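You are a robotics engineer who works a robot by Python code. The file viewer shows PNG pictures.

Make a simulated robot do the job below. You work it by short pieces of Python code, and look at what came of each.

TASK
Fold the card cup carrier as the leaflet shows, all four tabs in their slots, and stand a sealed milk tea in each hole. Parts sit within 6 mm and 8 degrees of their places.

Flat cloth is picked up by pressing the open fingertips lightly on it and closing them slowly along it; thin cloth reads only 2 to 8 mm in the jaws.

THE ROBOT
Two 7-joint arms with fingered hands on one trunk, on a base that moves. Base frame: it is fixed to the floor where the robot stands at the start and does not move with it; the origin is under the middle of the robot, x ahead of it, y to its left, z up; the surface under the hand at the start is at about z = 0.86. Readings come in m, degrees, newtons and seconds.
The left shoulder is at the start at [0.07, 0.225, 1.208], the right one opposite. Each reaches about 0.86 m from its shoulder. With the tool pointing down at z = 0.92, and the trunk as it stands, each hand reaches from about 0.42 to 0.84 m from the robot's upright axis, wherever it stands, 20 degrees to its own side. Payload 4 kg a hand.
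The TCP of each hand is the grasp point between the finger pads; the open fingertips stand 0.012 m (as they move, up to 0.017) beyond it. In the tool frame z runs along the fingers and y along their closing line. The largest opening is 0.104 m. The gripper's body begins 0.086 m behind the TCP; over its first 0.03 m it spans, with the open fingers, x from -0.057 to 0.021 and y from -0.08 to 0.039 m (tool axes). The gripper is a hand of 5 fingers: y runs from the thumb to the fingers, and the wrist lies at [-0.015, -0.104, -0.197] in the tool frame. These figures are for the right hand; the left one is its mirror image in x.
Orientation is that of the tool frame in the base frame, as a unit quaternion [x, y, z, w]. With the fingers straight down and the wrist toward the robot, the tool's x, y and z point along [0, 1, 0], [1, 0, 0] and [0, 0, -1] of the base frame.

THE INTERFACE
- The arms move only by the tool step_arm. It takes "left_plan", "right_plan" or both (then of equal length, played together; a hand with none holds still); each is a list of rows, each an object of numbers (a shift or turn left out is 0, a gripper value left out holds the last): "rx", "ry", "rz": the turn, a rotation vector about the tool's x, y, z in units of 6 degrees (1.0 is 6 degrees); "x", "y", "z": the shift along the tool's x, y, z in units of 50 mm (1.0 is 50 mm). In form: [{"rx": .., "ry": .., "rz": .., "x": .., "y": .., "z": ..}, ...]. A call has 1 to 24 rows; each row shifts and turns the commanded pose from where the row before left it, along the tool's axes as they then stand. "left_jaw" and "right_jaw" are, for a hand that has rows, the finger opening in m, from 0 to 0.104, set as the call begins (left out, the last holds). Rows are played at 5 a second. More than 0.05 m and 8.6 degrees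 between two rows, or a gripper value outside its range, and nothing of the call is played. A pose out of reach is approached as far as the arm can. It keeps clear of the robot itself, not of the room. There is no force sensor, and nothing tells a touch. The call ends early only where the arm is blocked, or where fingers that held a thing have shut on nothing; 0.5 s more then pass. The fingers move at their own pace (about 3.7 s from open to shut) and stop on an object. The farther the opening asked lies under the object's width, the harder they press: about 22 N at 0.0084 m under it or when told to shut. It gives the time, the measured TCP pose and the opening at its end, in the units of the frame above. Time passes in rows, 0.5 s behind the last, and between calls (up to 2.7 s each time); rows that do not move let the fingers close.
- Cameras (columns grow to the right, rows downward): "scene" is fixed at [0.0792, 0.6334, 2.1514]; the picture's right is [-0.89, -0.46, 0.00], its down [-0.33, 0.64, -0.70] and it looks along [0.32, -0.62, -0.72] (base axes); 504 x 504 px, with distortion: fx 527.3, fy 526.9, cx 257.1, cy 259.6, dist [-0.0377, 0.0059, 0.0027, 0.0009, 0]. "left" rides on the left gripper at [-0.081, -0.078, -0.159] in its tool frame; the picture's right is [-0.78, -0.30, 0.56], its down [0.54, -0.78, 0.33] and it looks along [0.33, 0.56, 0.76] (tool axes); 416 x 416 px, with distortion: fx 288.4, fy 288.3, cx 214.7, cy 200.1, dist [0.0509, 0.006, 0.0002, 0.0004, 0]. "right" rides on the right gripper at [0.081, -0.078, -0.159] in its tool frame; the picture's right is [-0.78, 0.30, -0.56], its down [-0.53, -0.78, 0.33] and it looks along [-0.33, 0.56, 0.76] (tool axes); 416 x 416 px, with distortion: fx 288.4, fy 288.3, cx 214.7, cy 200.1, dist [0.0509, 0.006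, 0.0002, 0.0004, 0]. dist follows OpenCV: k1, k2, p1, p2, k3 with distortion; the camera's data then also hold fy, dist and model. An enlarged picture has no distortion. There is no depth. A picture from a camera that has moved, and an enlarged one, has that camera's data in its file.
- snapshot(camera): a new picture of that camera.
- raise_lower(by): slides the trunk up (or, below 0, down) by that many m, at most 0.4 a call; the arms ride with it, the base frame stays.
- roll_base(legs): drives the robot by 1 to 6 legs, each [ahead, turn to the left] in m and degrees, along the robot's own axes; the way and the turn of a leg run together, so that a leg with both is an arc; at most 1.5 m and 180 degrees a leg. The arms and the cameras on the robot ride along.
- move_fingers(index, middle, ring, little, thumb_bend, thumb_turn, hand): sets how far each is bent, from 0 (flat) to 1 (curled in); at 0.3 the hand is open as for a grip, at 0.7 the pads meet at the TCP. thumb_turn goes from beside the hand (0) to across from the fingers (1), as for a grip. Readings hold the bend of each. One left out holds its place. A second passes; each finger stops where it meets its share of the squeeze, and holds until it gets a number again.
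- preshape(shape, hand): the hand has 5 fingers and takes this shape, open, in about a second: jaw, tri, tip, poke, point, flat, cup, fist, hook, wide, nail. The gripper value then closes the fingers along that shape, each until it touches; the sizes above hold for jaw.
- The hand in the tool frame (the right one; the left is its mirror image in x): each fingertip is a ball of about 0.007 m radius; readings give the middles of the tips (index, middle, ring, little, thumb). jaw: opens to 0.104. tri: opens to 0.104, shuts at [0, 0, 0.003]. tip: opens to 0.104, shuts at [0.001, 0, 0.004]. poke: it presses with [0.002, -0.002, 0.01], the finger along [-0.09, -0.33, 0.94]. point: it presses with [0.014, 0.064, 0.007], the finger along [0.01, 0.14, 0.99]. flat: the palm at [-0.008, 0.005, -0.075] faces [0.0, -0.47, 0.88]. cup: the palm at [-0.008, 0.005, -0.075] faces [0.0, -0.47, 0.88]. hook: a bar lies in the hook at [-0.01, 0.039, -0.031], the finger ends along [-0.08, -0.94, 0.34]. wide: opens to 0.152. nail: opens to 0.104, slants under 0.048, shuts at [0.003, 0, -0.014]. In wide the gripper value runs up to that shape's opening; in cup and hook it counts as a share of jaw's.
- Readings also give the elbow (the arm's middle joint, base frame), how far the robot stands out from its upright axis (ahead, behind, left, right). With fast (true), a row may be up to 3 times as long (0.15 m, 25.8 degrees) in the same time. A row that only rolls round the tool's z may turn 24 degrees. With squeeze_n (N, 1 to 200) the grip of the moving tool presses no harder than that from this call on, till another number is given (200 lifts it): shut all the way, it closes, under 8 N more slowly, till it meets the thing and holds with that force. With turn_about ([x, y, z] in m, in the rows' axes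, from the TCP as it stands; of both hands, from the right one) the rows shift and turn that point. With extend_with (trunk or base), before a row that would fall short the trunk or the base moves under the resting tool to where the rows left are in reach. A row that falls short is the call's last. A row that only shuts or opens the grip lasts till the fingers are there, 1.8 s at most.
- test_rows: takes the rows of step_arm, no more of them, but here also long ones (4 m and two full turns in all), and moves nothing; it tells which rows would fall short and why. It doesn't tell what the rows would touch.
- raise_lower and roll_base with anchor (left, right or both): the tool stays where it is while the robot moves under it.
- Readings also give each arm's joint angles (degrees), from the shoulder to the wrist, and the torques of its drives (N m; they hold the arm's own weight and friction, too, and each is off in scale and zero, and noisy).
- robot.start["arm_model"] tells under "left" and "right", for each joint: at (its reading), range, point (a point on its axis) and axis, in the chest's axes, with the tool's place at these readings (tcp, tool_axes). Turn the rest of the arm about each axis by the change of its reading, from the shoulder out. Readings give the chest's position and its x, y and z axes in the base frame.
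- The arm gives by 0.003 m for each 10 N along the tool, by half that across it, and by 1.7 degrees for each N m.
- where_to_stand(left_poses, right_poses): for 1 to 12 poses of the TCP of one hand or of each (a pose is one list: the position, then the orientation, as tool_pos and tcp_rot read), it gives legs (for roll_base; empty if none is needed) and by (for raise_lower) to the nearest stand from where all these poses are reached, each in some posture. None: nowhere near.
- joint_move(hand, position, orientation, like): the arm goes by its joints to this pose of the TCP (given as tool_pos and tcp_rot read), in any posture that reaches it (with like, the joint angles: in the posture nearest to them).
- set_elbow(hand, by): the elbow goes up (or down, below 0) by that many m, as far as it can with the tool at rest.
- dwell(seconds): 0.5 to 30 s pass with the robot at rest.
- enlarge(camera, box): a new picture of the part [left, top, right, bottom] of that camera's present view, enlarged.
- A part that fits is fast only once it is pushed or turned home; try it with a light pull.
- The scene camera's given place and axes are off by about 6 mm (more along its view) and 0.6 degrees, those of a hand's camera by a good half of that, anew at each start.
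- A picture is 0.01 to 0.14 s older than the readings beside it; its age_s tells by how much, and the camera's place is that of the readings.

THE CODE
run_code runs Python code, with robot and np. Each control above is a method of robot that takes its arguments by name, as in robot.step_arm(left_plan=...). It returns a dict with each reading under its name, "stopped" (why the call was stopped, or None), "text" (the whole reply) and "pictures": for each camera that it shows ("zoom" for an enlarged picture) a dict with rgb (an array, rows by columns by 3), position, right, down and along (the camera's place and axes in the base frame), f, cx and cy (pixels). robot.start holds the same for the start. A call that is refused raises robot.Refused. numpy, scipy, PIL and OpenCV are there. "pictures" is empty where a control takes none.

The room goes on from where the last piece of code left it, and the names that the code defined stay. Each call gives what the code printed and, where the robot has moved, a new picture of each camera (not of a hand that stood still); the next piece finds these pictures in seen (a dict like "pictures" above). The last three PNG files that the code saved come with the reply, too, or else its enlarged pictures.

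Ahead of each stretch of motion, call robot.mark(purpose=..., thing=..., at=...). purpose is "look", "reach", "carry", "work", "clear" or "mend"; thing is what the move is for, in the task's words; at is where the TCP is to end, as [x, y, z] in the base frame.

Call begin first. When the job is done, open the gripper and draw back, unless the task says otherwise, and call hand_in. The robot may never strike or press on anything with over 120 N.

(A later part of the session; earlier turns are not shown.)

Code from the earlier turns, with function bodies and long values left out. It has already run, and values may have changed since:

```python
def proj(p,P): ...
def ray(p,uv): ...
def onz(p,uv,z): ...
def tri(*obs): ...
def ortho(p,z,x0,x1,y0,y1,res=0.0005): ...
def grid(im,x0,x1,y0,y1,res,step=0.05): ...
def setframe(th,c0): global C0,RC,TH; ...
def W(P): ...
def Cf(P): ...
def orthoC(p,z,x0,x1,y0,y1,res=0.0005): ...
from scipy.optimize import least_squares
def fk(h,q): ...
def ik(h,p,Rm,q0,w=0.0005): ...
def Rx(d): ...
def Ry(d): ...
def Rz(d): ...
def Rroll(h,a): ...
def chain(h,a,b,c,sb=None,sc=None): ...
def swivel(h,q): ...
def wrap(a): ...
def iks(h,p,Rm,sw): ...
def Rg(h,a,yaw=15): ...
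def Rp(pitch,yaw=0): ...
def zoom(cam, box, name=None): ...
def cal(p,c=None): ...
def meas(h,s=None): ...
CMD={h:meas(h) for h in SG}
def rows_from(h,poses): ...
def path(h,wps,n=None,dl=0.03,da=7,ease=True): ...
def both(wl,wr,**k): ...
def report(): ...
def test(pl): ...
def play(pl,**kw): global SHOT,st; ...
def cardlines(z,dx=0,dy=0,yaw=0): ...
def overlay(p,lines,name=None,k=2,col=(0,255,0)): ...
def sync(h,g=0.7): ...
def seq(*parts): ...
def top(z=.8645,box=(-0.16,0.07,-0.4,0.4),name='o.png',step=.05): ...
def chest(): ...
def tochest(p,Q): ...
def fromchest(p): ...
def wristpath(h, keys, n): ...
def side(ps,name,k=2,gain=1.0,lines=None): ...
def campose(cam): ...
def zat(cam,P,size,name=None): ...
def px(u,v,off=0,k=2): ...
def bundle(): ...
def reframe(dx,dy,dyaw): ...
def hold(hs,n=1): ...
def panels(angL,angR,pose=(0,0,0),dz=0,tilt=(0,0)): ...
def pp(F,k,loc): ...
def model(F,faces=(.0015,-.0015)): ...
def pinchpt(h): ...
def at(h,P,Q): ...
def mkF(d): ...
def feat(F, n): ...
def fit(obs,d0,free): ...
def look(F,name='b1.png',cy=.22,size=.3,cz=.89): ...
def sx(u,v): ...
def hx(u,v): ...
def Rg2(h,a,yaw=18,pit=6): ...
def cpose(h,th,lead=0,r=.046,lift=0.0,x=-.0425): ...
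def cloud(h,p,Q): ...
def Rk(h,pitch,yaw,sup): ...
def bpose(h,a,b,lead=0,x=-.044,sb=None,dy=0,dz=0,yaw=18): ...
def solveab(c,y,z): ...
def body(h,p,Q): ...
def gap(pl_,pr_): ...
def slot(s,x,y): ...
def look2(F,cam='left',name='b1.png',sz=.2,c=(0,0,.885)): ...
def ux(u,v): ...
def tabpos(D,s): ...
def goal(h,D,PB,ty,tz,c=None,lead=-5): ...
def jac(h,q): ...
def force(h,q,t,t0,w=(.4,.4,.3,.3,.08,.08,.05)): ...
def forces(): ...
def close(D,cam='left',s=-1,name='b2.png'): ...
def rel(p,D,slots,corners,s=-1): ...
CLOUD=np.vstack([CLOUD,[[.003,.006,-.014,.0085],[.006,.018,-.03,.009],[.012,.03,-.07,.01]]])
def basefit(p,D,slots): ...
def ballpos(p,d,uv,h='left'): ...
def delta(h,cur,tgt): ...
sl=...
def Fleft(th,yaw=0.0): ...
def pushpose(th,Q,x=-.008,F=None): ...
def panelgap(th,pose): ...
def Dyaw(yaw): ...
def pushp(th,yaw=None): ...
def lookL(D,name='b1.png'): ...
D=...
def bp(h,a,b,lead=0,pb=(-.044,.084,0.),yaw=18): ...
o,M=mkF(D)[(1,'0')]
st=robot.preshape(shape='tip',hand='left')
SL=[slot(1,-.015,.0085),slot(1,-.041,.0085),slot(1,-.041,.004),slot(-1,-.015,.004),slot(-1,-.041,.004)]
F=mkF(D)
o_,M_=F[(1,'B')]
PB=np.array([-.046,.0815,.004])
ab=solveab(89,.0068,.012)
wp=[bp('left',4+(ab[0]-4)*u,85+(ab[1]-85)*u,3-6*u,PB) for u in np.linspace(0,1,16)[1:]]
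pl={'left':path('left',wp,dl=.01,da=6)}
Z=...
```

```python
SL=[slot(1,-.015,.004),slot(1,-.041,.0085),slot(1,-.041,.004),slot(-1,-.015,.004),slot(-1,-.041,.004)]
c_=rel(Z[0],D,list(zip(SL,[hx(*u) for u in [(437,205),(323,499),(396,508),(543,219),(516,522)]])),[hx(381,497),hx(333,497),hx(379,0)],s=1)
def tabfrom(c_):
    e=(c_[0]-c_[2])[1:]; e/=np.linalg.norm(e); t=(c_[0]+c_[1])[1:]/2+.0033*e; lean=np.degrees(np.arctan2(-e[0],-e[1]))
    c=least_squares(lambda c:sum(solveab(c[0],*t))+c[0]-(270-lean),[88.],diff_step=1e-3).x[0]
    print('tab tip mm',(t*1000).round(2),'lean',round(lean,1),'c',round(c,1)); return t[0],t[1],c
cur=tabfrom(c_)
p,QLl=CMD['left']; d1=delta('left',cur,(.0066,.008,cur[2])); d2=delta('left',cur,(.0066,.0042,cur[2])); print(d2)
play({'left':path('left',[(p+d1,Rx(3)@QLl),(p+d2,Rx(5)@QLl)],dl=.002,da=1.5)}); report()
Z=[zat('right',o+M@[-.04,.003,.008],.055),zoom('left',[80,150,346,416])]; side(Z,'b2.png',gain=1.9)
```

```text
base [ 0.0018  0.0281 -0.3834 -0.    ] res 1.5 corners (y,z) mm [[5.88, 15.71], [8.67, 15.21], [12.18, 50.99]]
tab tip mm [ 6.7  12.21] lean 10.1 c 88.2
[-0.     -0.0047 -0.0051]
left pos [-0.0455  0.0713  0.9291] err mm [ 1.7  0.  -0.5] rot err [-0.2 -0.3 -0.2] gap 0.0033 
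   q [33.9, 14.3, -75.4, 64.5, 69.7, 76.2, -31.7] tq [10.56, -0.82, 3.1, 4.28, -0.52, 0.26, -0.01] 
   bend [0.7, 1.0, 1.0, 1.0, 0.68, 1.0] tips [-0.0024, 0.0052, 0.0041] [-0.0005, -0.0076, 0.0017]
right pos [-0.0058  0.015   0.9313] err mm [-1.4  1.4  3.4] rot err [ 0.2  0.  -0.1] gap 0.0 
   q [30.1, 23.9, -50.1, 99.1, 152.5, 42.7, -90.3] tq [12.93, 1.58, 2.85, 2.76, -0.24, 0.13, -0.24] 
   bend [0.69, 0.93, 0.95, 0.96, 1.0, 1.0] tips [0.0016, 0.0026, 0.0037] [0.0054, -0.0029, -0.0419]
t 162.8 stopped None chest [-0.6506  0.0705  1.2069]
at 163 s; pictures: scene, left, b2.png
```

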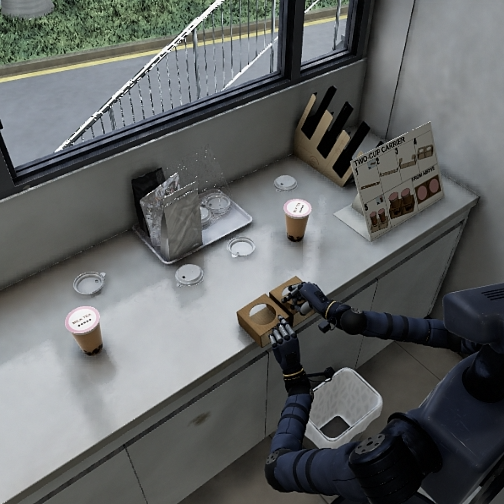

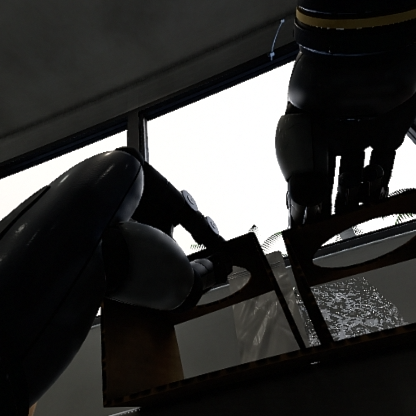

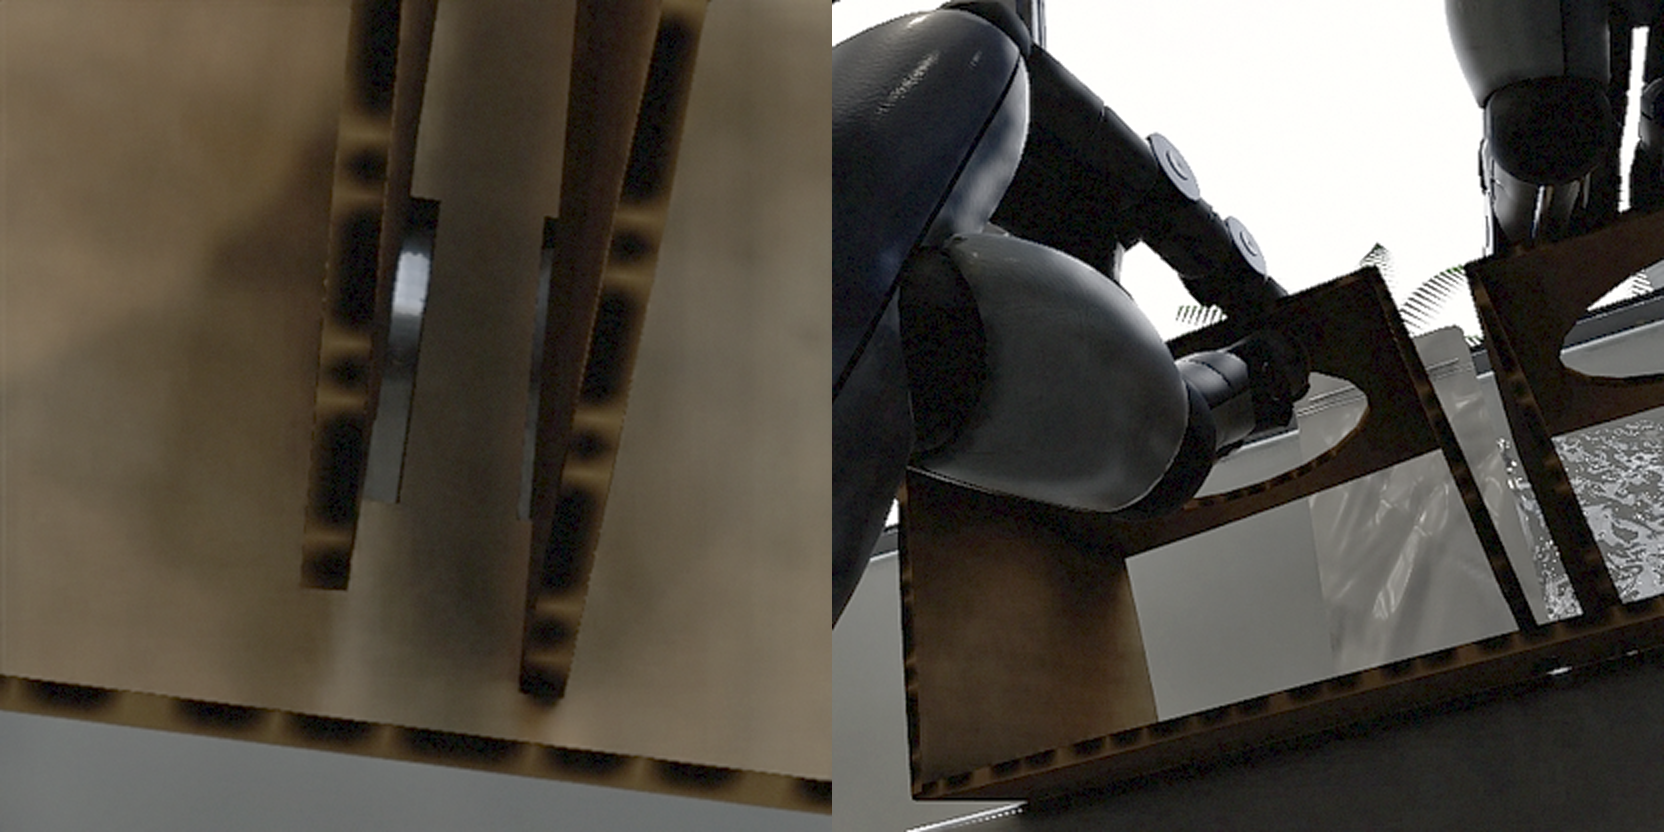

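```python
SL=[slot(1,-.015,.004),slot(1,-.041,.004),slot(-1,-.015,.004),slot(-1,-.041,.004)]
c_=rel(Z[0],D,list(zip(SL,[hx(*u) for u in [(440,201),(398,504),(545,216),(518,518)]])),[hx(347,590),hx(301,588),hx(399,0)],s=1)
cur=tabfrom(c_)
p,QLl=CMD['left']; d1=delta('left',cur,(.0064,.003,cur[2])); d2=delta('left',cur,(.0063,.0003,cur[2])); print(d1,d2)
play({'left':path('left',[(p+d1,QLl),(p+d2,QLl)],dl=.0012,da=1.5)}); report()
Z=[zat('right',o+M@[-.04,.003,.008],.055),zoom('left',[80,150,346,416])]; side(Z,'b2.png',gain=1.9)
```

```text
base [ 0.0023  0.028  -0.3605 -0.0003] res 0.7 corners (y,z) mm [[6.81, 7.73], [9.55, 7.42], [11.3, 50.95]]
tab tip mm [7.84 4.29] lean 5.9 c 88.3
[-0.     -0.0023 -0.0008] [-0.     -0.004  -0.0026]
left pos [-0.0456  0.0675  0.927 ] err mm [ 1.6  0.2 -0. ] rot err [-0.  -0.3 -0.3] gap 0.0022 
   q [33.8, 13.5, -75.4, 63.5, 69.4, 76.5, -31.7] tq [9.44, -2.35, 2.67, 4.2, -0.8, 0.47, 0.08] 
   bend [0.7, 1.0, 1.0, 1.0, 0.68, 1.0] tips [-0.0024, 0.0052, 0.0041] [-0.0005, -0.0076, 0.0017]
right pos [-0.0056  0.0149  0.9312] err mm [-1.3  1.4  3.3] rot err [ 0.2  0.  -0.1] gap 0.0 
   q [30.1, 23.9, -50.1, 99.1, 152.5, 42.7, -90.3] tq [12.66, 1.84, 2.95, 2.73, -0.16, 0.24, -0.25] 
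   bend [0.69, 0.93, 0.95, 0.96, 1.0, 1.0] tips [0.0016, 0.0026, 0.0037] [0.0054, -0.0029, -0.0419]
t 164.0 stopped None chest [-0.6502  0.0704  1.2069]
at 164 s; pictures: scene, left, b2.png
```

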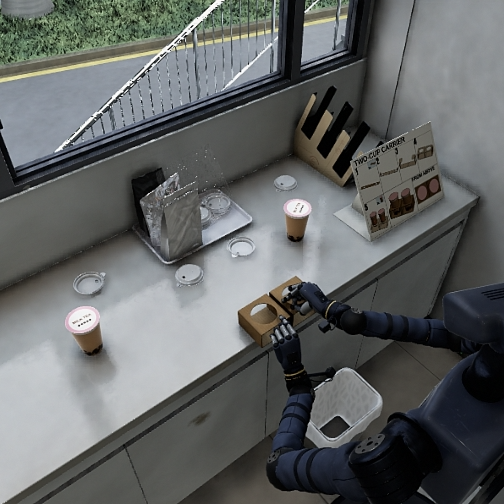

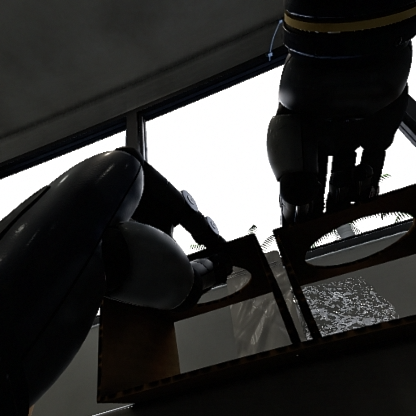

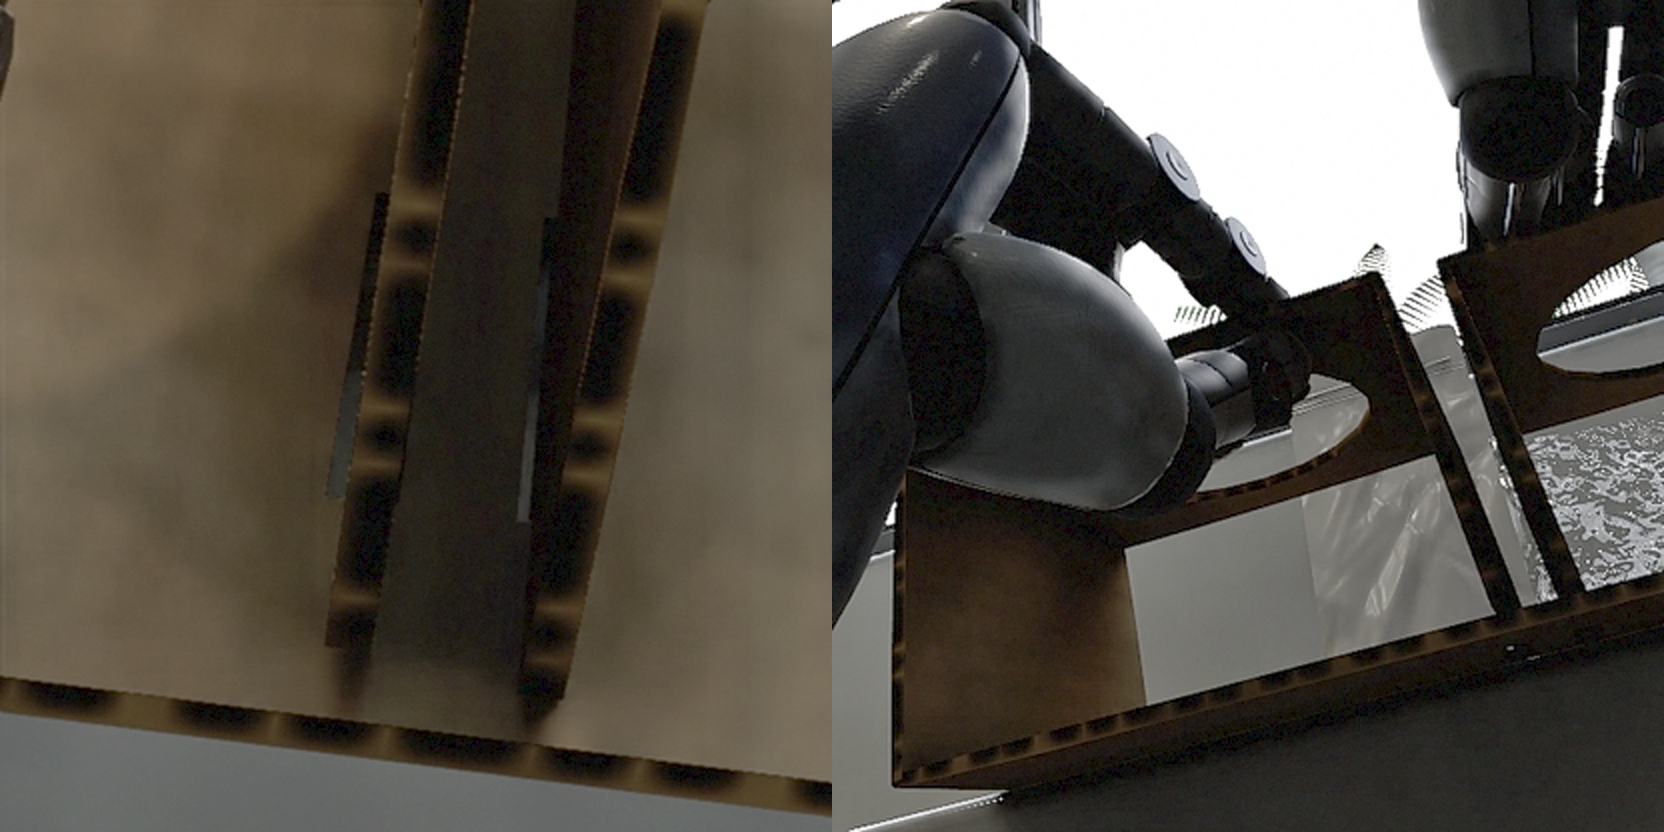

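```python
Z=[zat('right',[-.04,.032,.885],.10), zat('right',[-.045,.034,.866],.04)]
side(Z,'a.png',k=2,gain=1.4)
Zs=[zat('scene',[0,.03,.89],.25)]
side(Zs,'b.png',k=2,gain=1.2)
report()
print(SL, sl)
```

```text
left pos [-0.0456  0.0675  0.927 ] err mm [ 1.6  0.2 -0. ] rot err [-0.  -0.3 -0.3] gap 0.0022 
   q [33.8, 13.5, -75.4, 63.5, 69.4, 76.5, -31.7] tq [9.44, -2.35, 2.67, 4.2, -0.8, 0.47, 0.08] 
   bend [0.7, 1.0, 1.0, 1.0, 0.68, 1.0] tips [-0.0024, 0.0052, 0.0041] [-0.0005, -0.0076, 0.0017]
right pos [-0.0056  0.0149  0.9312] err mm [-1.3  1.4  3.3] rot err [ 0.2  0.  -0.1] gap 0.0 
   q [30.1, 23.9, -50.1, 99.1, 152.5, 42.7, -90.3] tq [12.66, 1.84, 2.95, 2.73, -0.16, 0.24, -0.25] 
   bend [0.69, 0.93, 0.95, 0.96, 1.0, 1.0] tips [0.0016, 0.0026, 0.0037] [0.0054, -0.0029, -0.0419]
t 164.0 stopped None chest [-0.6502  0.0704  1.2069]
[((1, '0'), [-0.015, 0.004, 0.0015]), ((1, '0'), [-0.041, 0.004, 0.0015]), ((-1, '0'), [-0.015, 0.004, 0.0015]), ((-1, '0'), [-0.041, 0.004, 0.0015])] [(((1, '0'), [-0.041, 0.004, 0.0015]), (224.75, 283.25)), (((-1, '0'), [-0.041, 0.004, 0.0015]), (290.25, 261.75)), (((-1, '0'), [-0.015, 0.004, 0.0015]), (243.75, 162.75)), (((-1, '0'), [0.015, 0.004, 0.0015]), (202.25, 73.25)), (((-1, '0'), [0.041, 0.004, 0.0015]), (174.75, 12.75))]
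at 164 s; pictures: a.png, b.png
```

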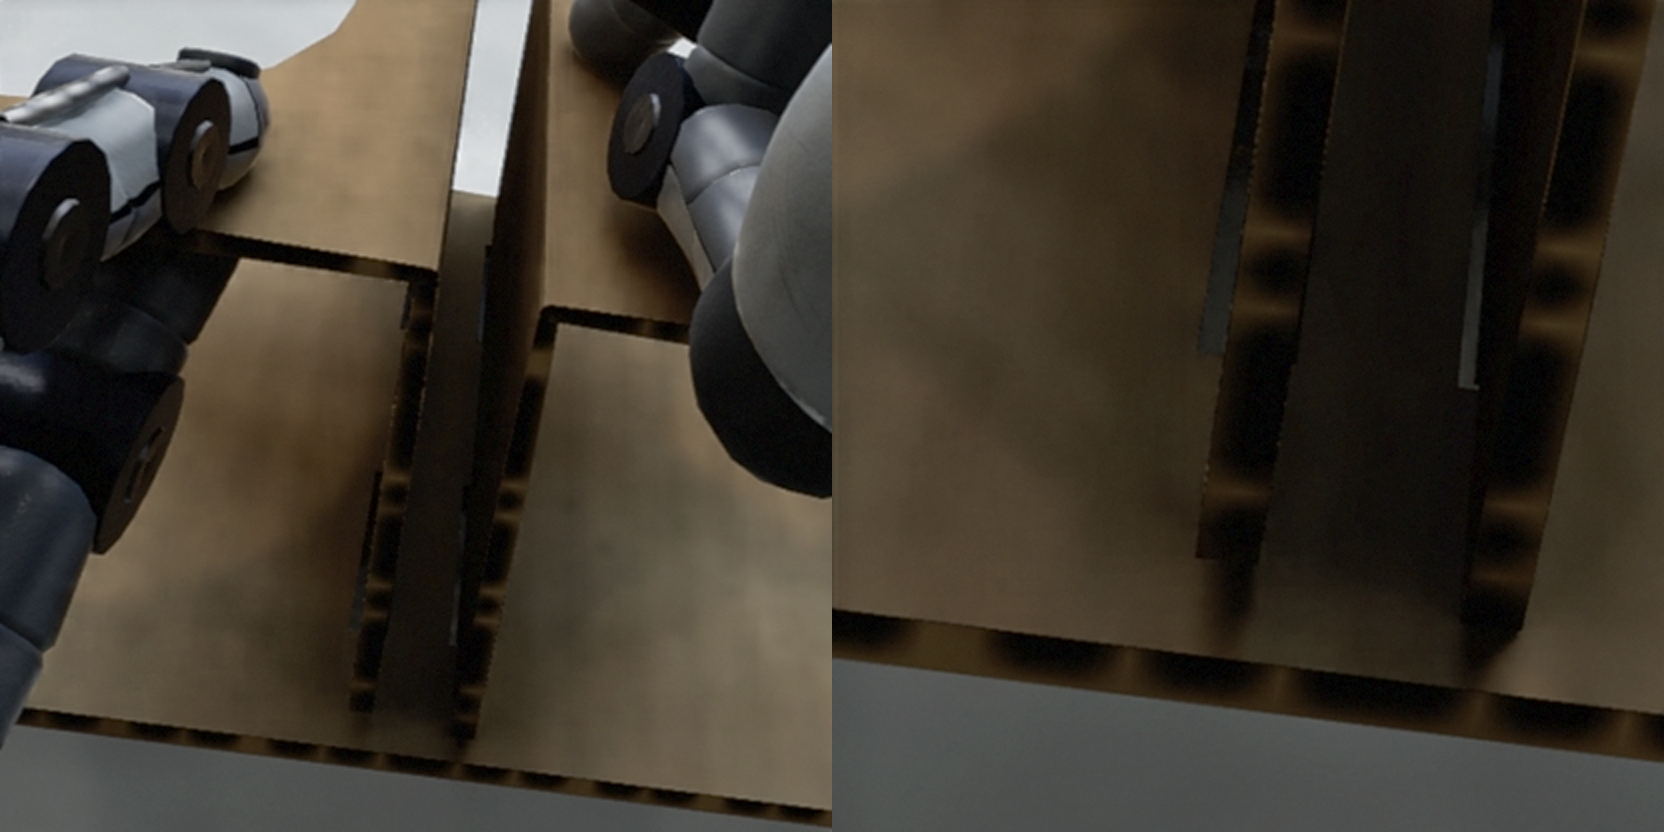

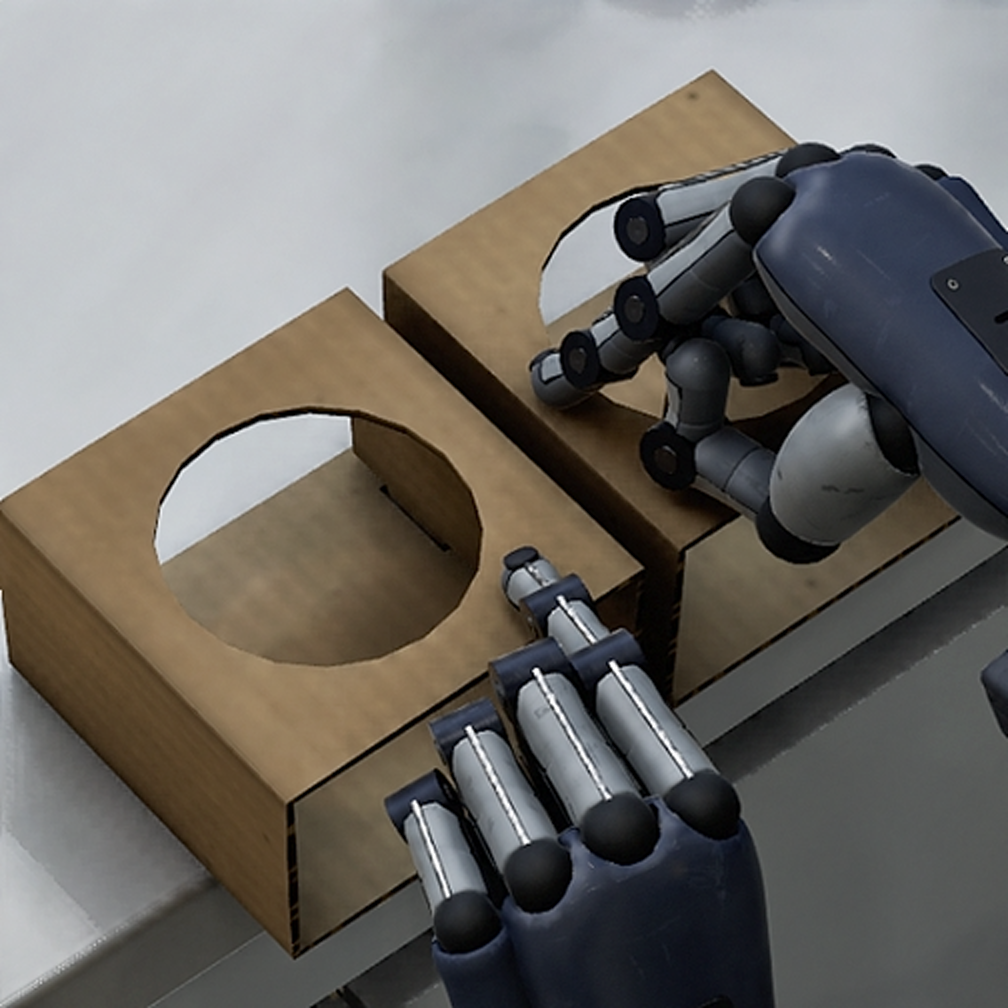

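```python
def conv(pa,uv,pb):
    a=cal(pa); return proj(cal(pb),a['position']+ray(a,uv)*.2)
cv=lambda u,v: conv(Z[1],hx(u,v),Z[0])
sl=[(slot(1,-.041,.0085),cv(1198,351)),(slot(-1,-.041,.004),cv(1459,387)),(slot(1,-.015,.0085),hx(375,472)),(slot(-1,-.015,.004),hx(465,484)),(slot(1,.015,.0085),hx(401,328)),(slot(-1,.041,.004),hx(486,246))]
c_=rel(Z[0],D,sl,[cv(1197,557),cv(1259,563),hx(413,283)],s=1)
cur=tabfrom(c_)
c2_=rel(Z[0],D,sl,[cv(1520,630),cv(1461,622),hx(556,323)],s=-1)
```

```text
base [ 0.002  0.028 -0.492 -0.   ] res 0.9 corners (y,z) mm [[7.13, 3.29], [4.37, 3.41], [10.42, 62.18]]
tab tip mm [5.57 0.05] lean 3.2 c 88.6
base [ 0.002  0.028 -0.492 -0.   ] res 0.9 corners (y,z) mm [[7.84, 1.47], [5.14, 1.49], [5.09, 60.18]]
at 164 s; pictures: none, as the robot has not moved
```

```python
TL0=np.array(st['left_joint torques'])
p,Q=CMD['left']; tg=p+[0,-.0015,-.0055]
robot.mark(purpose='work',thing='left tabs of the cup carrier',at=list(W(tg)))
play({'left':path('left',[(p+[0,-.0013,-.001],Q),(tg,Q)],n=5)})
report(); forces()
Z=[zat('right',[-.04,.032,.885],.10), zat('right',[-.045,.034,.866],.04)]
side(Z,'a.png',k=2,gain=1.4)
```

```text
left pos [-0.046   0.0666  0.9239] err mm [1.1 0.8 2.4] rot err [-0.2 -0.6 -0.4] gap 0.002 
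   q [33.8, 12.7, -75.4, 62.0, 68.9, 77.1, -30.9] tq [7.27, -1.97, 1.45, 2.79, -0.14, -0.4, 0.01] 
   bend [0.69, 1.0, 1.0, 1.0, 0.69, 1.0] tips [-0.0024, 0.0059, 0.0038] [-0.0007, -0.0062, 0.0025]
right pos [-0.0059  0.0149  0.9313] err mm [-1.6  1.4  3.4] rot err [ 0.2  0.  -0.1] gap 0.0 
   q [30.1, 23.9, -50.1, 99.0, 152.4, 42.7, -90.2] tq [12.85, 1.38, 2.87, 2.78, -0.21, 0.15, -0.25] 
   bend [0.69, 0.93, 0.95, 0.96, 1.0, 1.0] tips [0.0016, 0.0026, 0.0037] [0.0054, -0.0029, -0.0419]
t 165.4 stopped None chest [-0.6514  0.0688  1.2085]
F on left [-1.4  0.5  4.9] F on right [0.5 0.9 4.8]
at 165 s; pictures: scene, a.png
```

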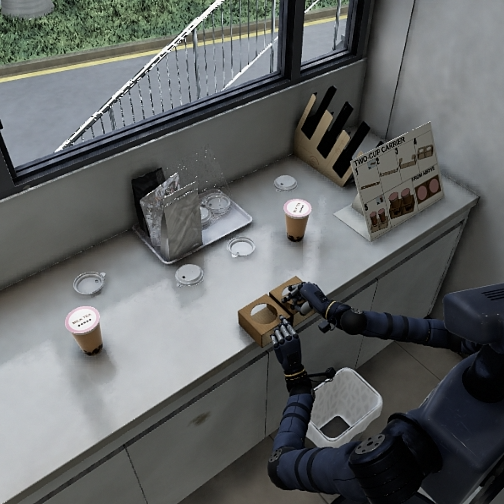

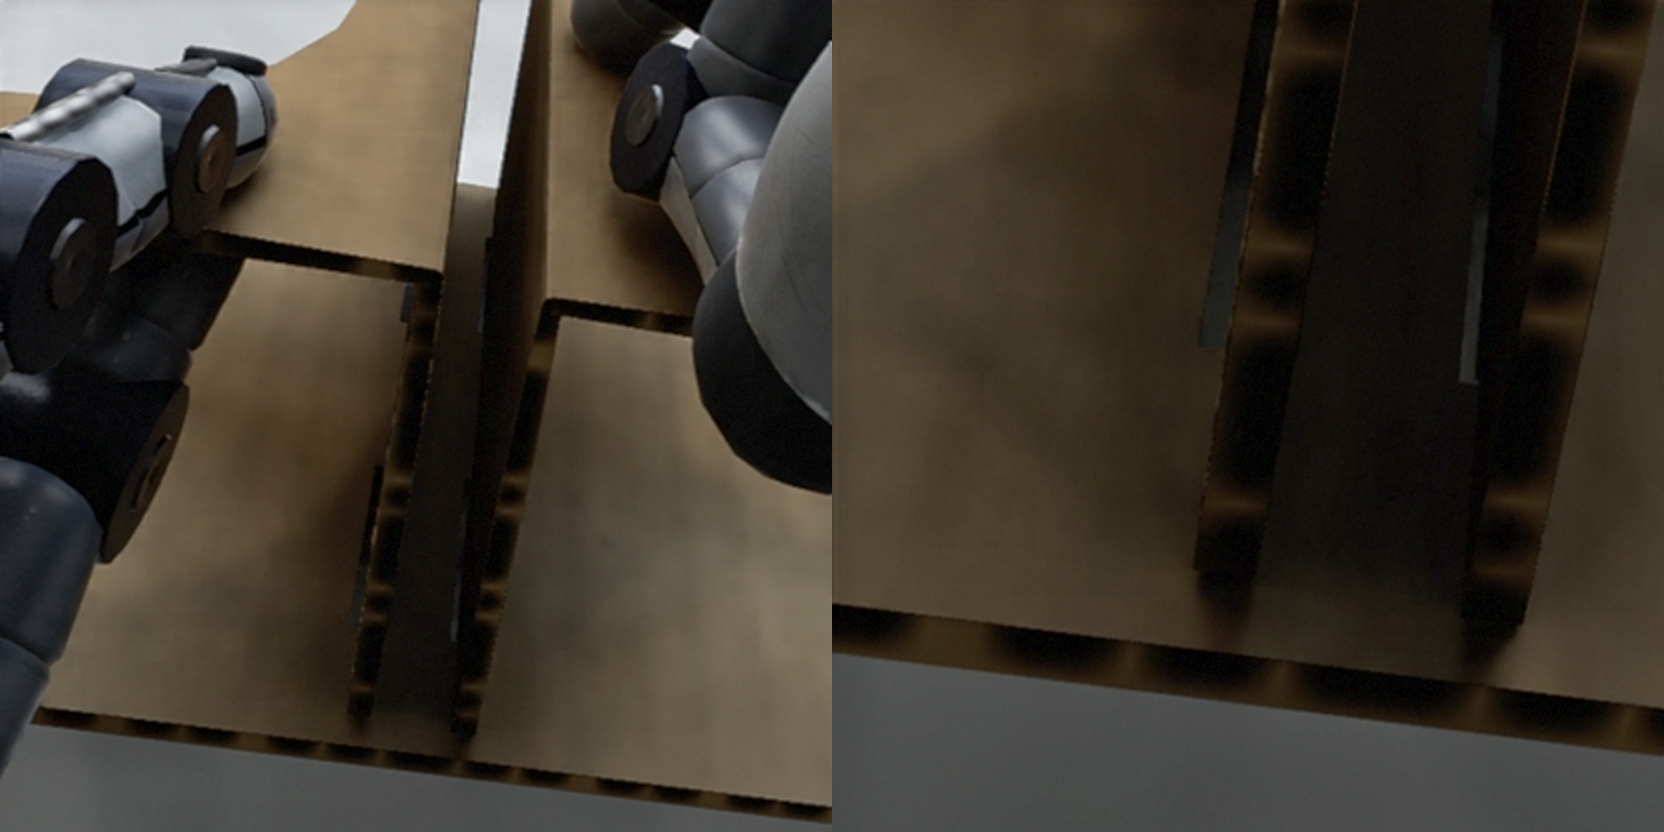

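```python
sl=[(slot(1,-.041,.0085),cv(1200,346)),(slot(-1,-.041,.004),cv(1460,381)),(slot(1,-.015,.0085),hx(377,465)),(slot(-1,-.015,.004),hx(465,478)),(slot(1,.015,.0085),hx(401,321)),(slot(-1,.041,.004),hx(486,238))]
c_=rel(Z[0],D,sl,[cv(1194,570),cv(1255,577),hx(416,284)],s=1)
cur=tabfrom(c_)
Zs=[zat('scene',[0.02,.045,.87],.09),zat('left',[0.0,.034,.87],.12)]
side(Zs,'b.png',k=1.7,gain=1.5)
```

```text
base [ 0.0021  0.028  -0.4193 -0.    ] res 0.8 corners (y,z) mm [[7.2, 2.03], [4.46, 2.08], [10.08, 61.07]]
tab tip mm [ 5.67 -1.24] lean 2.8 c 88.3
at 165 s; pictures: b.png
```

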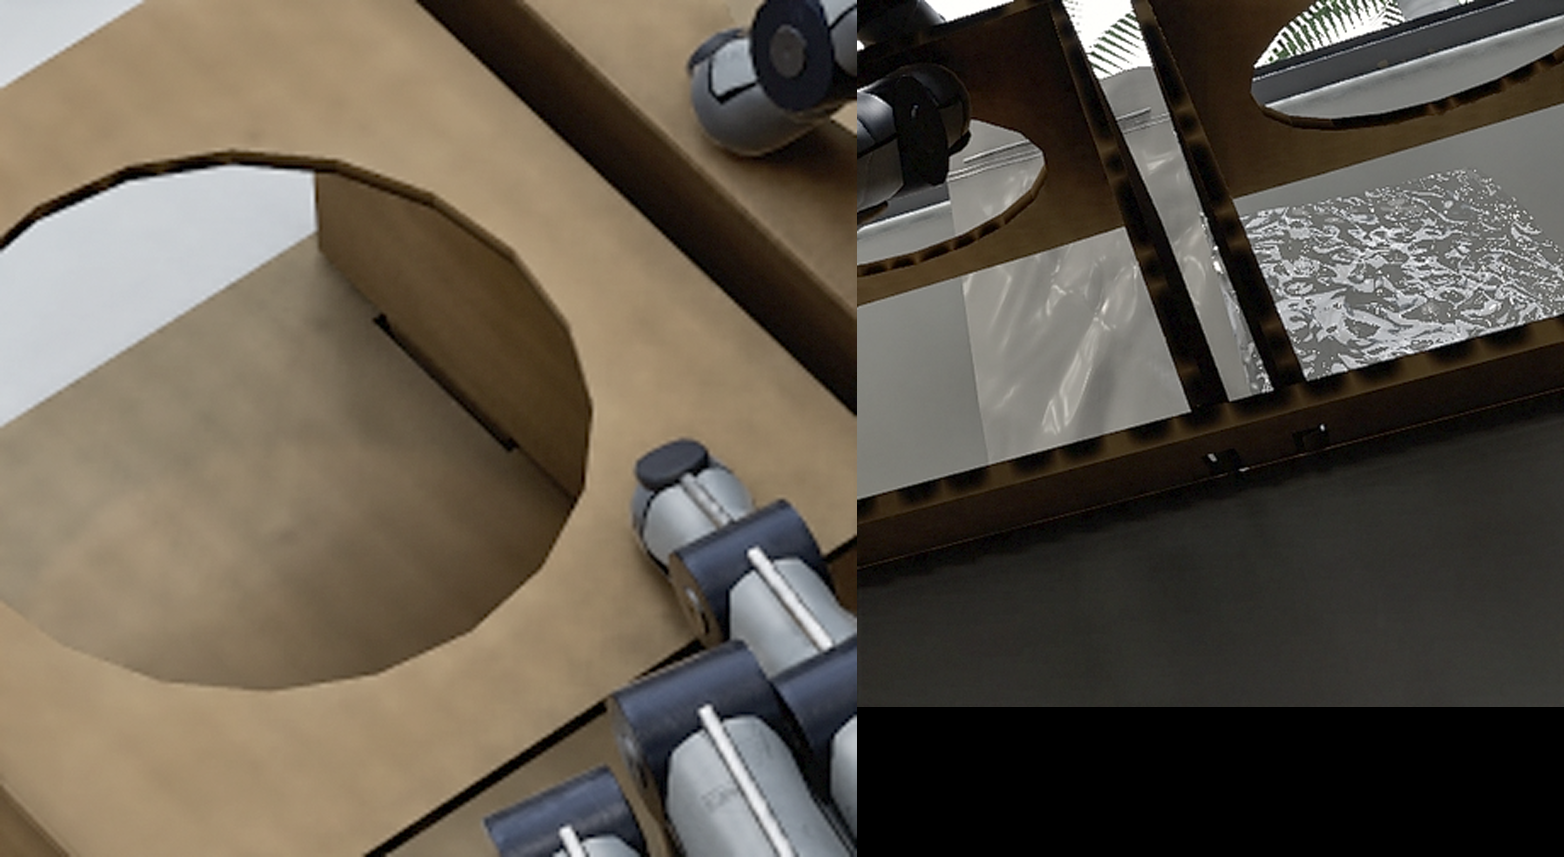

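```python
p,Q=CMD['left']; tg=np.array([p[0],p[1]+.0003,.9285])
robot.mark(purpose='work',thing='left tabs of the cup carrier',at=list(W(tg)))
play({'left':path('left',[(tg,Q)],n=4)})
report(); forces()
Z=[zat('right',[-.04,.032,.885],.10), zat('right',[-.045,.034,.866],.04)]
side(Z,'a.png',k=2,gain=1.4)
```

```text
left pos [-0.0461  0.0658  0.927 ] err mm [ 1.  -0.3 -1.5] rot err [ 0.  -0.3 -0.1] gap 0.0026 
   q [34.5, 13.5, -76.8, 63.5, 70.7, 77.1, -32.2] tq [10.59, -2.85, 3.39, 5.2, -1.07, 0.4, 0.07] 
   bend [0.71, 1.0, 1.0, 1.0, 0.68, 1.0] tips [-0.0039, 0.0046, 0.0045] [-0.0015, -0.0083, 0.002]
right pos [-0.0053  0.0145  0.9313] err mm [-1.   1.   3.4] rot err [ 0.2  0.  -0.1] gap 0.0 
   q [30.1, 23.9, -50.0, 99.1, 152.5, 42.8, -90.3] tq [12.45, 1.9, 2.62, 3.07, 0.01, 0.03, -0.27] 
   bend [0.69, 0.93, 0.95, 0.96, 1.0, 1.0] tips [0.0016, 0.0026, 0.0037] [0.0054, -0.0029, -0.0419]
t 166.5 stopped None chest [-0.6502  0.07    1.2081]
F on left [-1.4  1.5 -1.9] F on right [2.3 0.9 4.9]
at 166 s; pictures: scene, a.png
```

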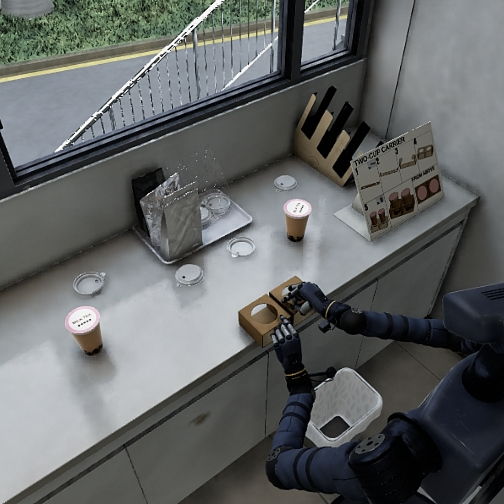

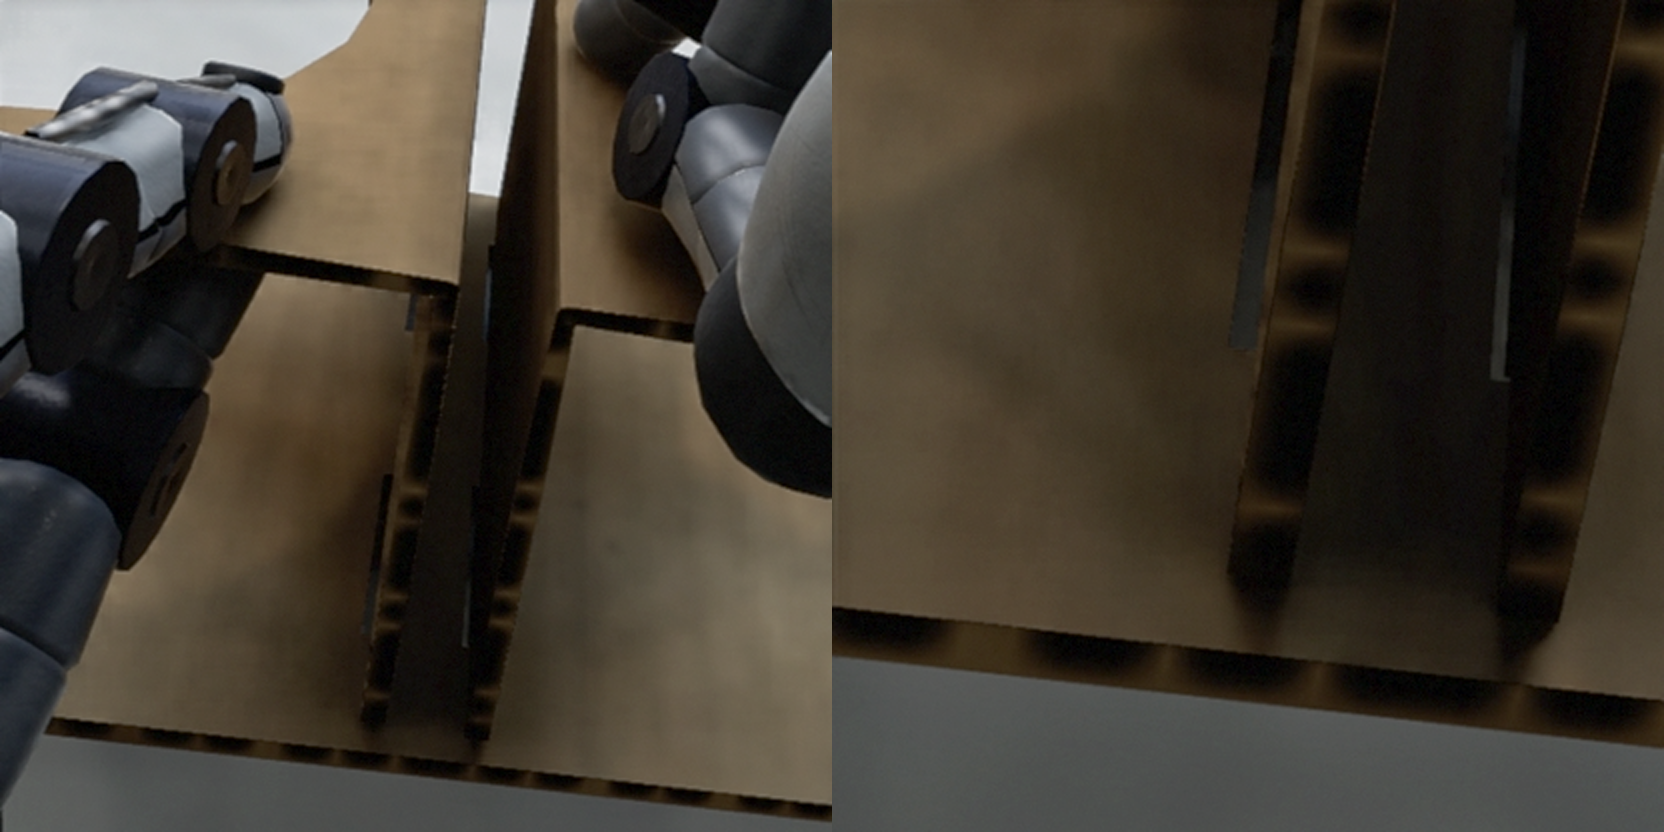

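```python
pL,QL=CMD['left']; pR,QR=CMD['right']
l1_=np.array([pL[0]+.0005,pL[1],.9265]); l2_=l1_+[.072,0,0]
r1_=pR+[0,.001,.017]; r2_=r1_+[.072,0,.002]
robot.mark(purpose='carry',thing='card cup carrier',at=list(W(l2_)))
a_={'left':path('left',[(l1_,QL)],n=3),'right':path('right',[(r1_,QR)],n=3)}
pl=seq(lambda:a_,lambda:{'left':path('left',[(l2_,QL)],n=8),'right':path('right',[(r2_,QR)],n=8)})
t_=test(pl); print(t_ if not t_.get('every row is in reach') else 'ok')
if t_.get('every row is in reach'):
    play(pl); report(); forces()
    Z=[zat('right',[.032,.032,.885],.10), zat('scene',[0.074,.03,.89],.27)]
    side(Z,'a.png',k=1.8,gain=1.3)
```

```text
every row is in reach
left fingertips at the last pose, as now bent (base frame): [[0.51, -0.279, 0.932], [0.472, -0.228, 0.917], [0.478, -0.212, 0.913], [0.483, -0.201, 0.912], [0.511, -0.277, 0.919]]
right fingertips at the last pose, as now bent (base frame): [[0.533, -0.337, 0.947], [0.488, -0.347, 0.971], [0.476, -0.36, 0.968], [0.467, -0.371, 0.965], [0.497, -0.334, 0.974]]
{'stopped': None, 'text': 'every row is in reach\nleft fingertips at the last pose, as now bent (base frame): [[0.51, -0.279, 0.932], [0.472, -0.228, 0.917], [0.478, -0.212, 0.913], [0.483, -0.201, 0.912], [0.511, -0.277, 0.919]]\nright fingertips at the last pose, as now bent (base frame): [[0.533, -0.337, 0.947], [0.488, -0.347, 0.971], [0.476, -0.36, 0.968], [0.467, -0.371, 0.965], [0.497, -0.334, 0.974]]', 'every row is in reach': '', 'left fingertips at the last pose, as now bent (base frame)': [[0.51, -0.279, 0.932], [0.472, -0.228, 0.917], [0.478, -0.212, 0.913], [0.483, -0.201, 0.912], [0.511, -0.277, 0.919]], 'right fingertips at the last pose, as now bent (base frame)': [[0.533, -0.337, 0.947], [0.488, -0.347, 0.971], [0.476, -0.36, 0.968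], [0.467, -0.371, 0.965], [0.497, -0.334, 0.974]], 'pictures': {}}
at 166 s; pictures: scene
```

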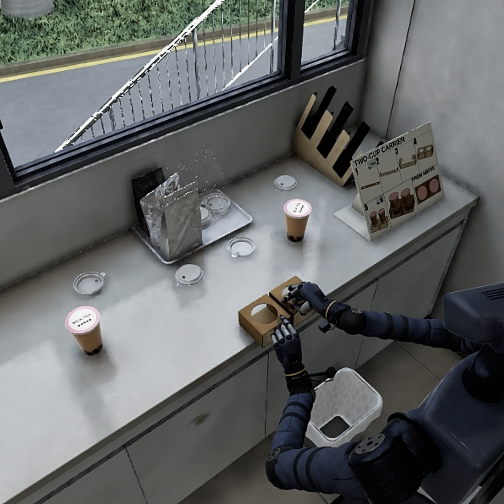

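```python
print(CLOUD)
print(CMD)
for nm,v in dict(cam=[-.081,-.078,-.159],wrist=[.015,-.104,-.197],b1=[.057,-.08,-.116],b2=[-.021,-.08,-.116],b3=[.057,-.08,-.086],th=[0,-.052,-.05]).items(): print(nm,(l2_+QL@v).round(3))
z_=zat('scene',[-.1,.1,.88],.4); side([z_],'a.png',k=2)
```

```text
[[-0.01    0.003  -0.027   0.008 ]
 [-0.011   0.025  -0.02    0.008 ]
 [-0.027   0.     -0.034   0.008 ]
 [-0.029   0.022  -0.028   0.008 ]
 [-0.04    0.     -0.042   0.008 ]
 [-0.045   0.018  -0.04    0.008 ]
 [-0.05    0.025  -0.075   0.009 ]
 [ 0.016  -0.02   -0.036   0.0095]
 [ 0.005  -0.043  -0.055   0.012 ]
 [ 0.     -0.038  -0.095   0.018 ]
 [-0.04   -0.03   -0.11    0.018 ]
 [-0.015  -0.05   -0.125   0.04  ]
 [ 0.003   0.006  -0.014   0.0085]
 [ 0.006   0.018  -0.03    0.009 ]
 [ 0.012   0.03   -0.07    0.01  ]]
{'left': (array([-0.0472,  0.0661,  0.9285]), array([[ 0.3083, -0.0698,  0.9487],
       [ 0.9478,  0.1074, -0.3001],
       [-0.081 ,  0.9918,  0.0992]])), 'right': (array([-0.0043,  0.0136,  0.9279]), array([[-0.1099,  0.7488,  0.6536],
       [ 0.905 , -0.1966,  0.3774],
       [ 0.411 ,  0.633 , -0.6561]]))}
cam [-0.145  0.029  0.84 ]
wrist [-0.15   0.128  0.803]
b1 [-0.062  0.146  0.831]
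b2 [-0.086  0.072  0.837]
b3 [-0.033  0.137  0.834]
th [-0.018  0.076  0.87 ]
at 166 s; pictures: a.png
```

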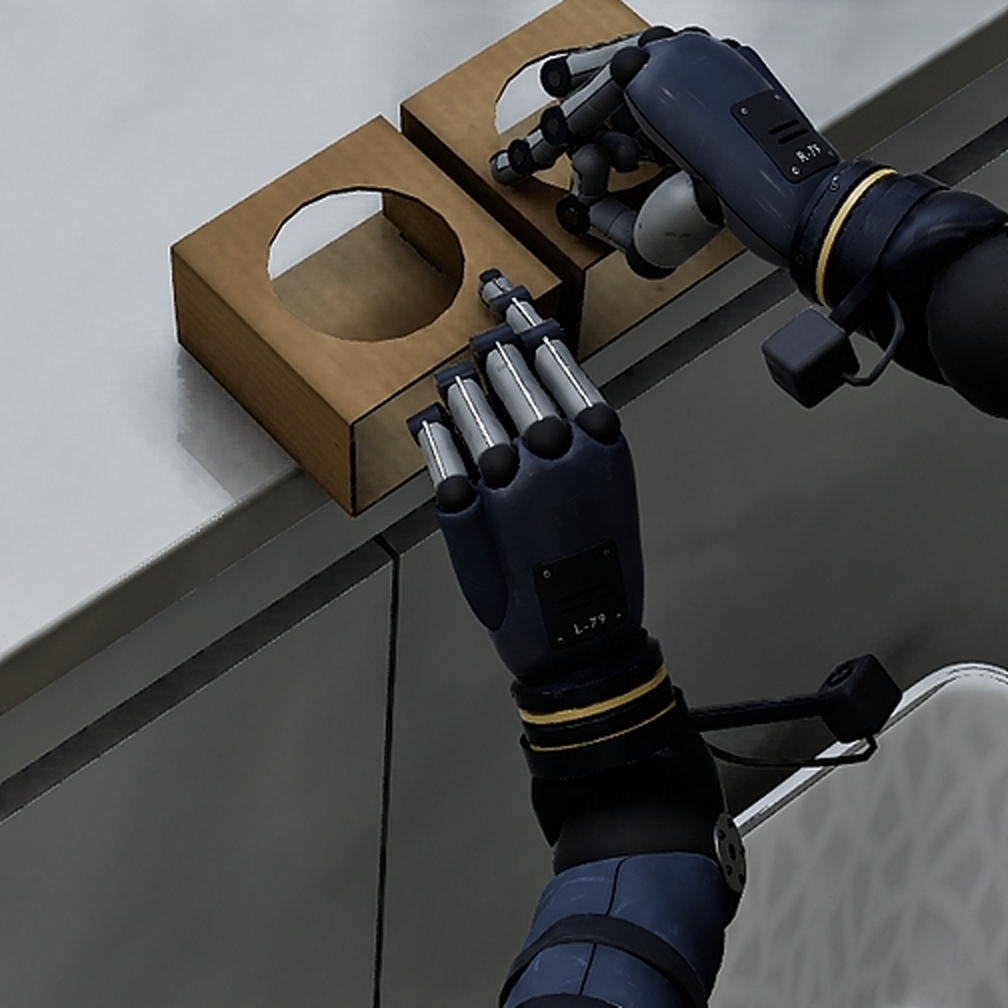

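```python
l2_=l1_+[.062,0,0]; r2_=r1_+[.062,0,.002]
robot.mark(purpose='carry',thing='card cup carrier',at=list(W(l2_)))
pl=seq(lambda:{'left':path('left',[(l1_,QL)],n=3),'right':path('right',[(r1_,QR)],n=3)},lambda:{'left':path('left',[(l2_,QL)],n=7),'right':path('right',[(r2_,QR)],n=7)})
play(pl); report(); forces()
Z=[zat('right',[.022,.032,.885],.10), zat('scene',[0.064,.03,.89],.27)]
side(Z,'a.png',k=1.8,gain=1.3)
```

```text
left pos [0.0163 0.0646 0.9257] err mm [ 1.  -1.5 -0.8] rot err [-0.1 -0.3 -0.2] gap 0.0019 
   q [40.4, 5.8, -75.2, 44.8, 69.7, 76.4, -21.1] tq [11.11, -2.16, 2.9, 3.84, -0.38, 0.45, -0.02] 
   bend [0.7, 1.0, 1.0, 1.0, 0.68, 1.0] tips [-0.0025, 0.0041, 0.0033] [-0.0015, -0.0083, 0.002]
right pos [0.0589 0.0133 0.9474] err mm [ 1.2 -1.3  0.5] rot err [-0.   0.3 -0.3] gap 0.0 
   q [38.9, 20.0, -49.8, 86.7, 158.2, 37.9, -92.6] tq [19.01, 0.42, 4.17, 4.65, -0.56, -0.6, -0.02] 
   bend [0.71, 0.93, 0.95, 0.96, 1.0, 1.0] tips [0.0029, 0.0009, 0.0028] [0.0054, -0.0029, -0.0419]
t 169.5 stopped None chest [-0.6493  0.0703  1.2081]
F on left [-3.1 -0.4 -0.8] F on right [-6.5 -2.5  0.3]
at 169 s; pictures: scene, right, left, a.png
```

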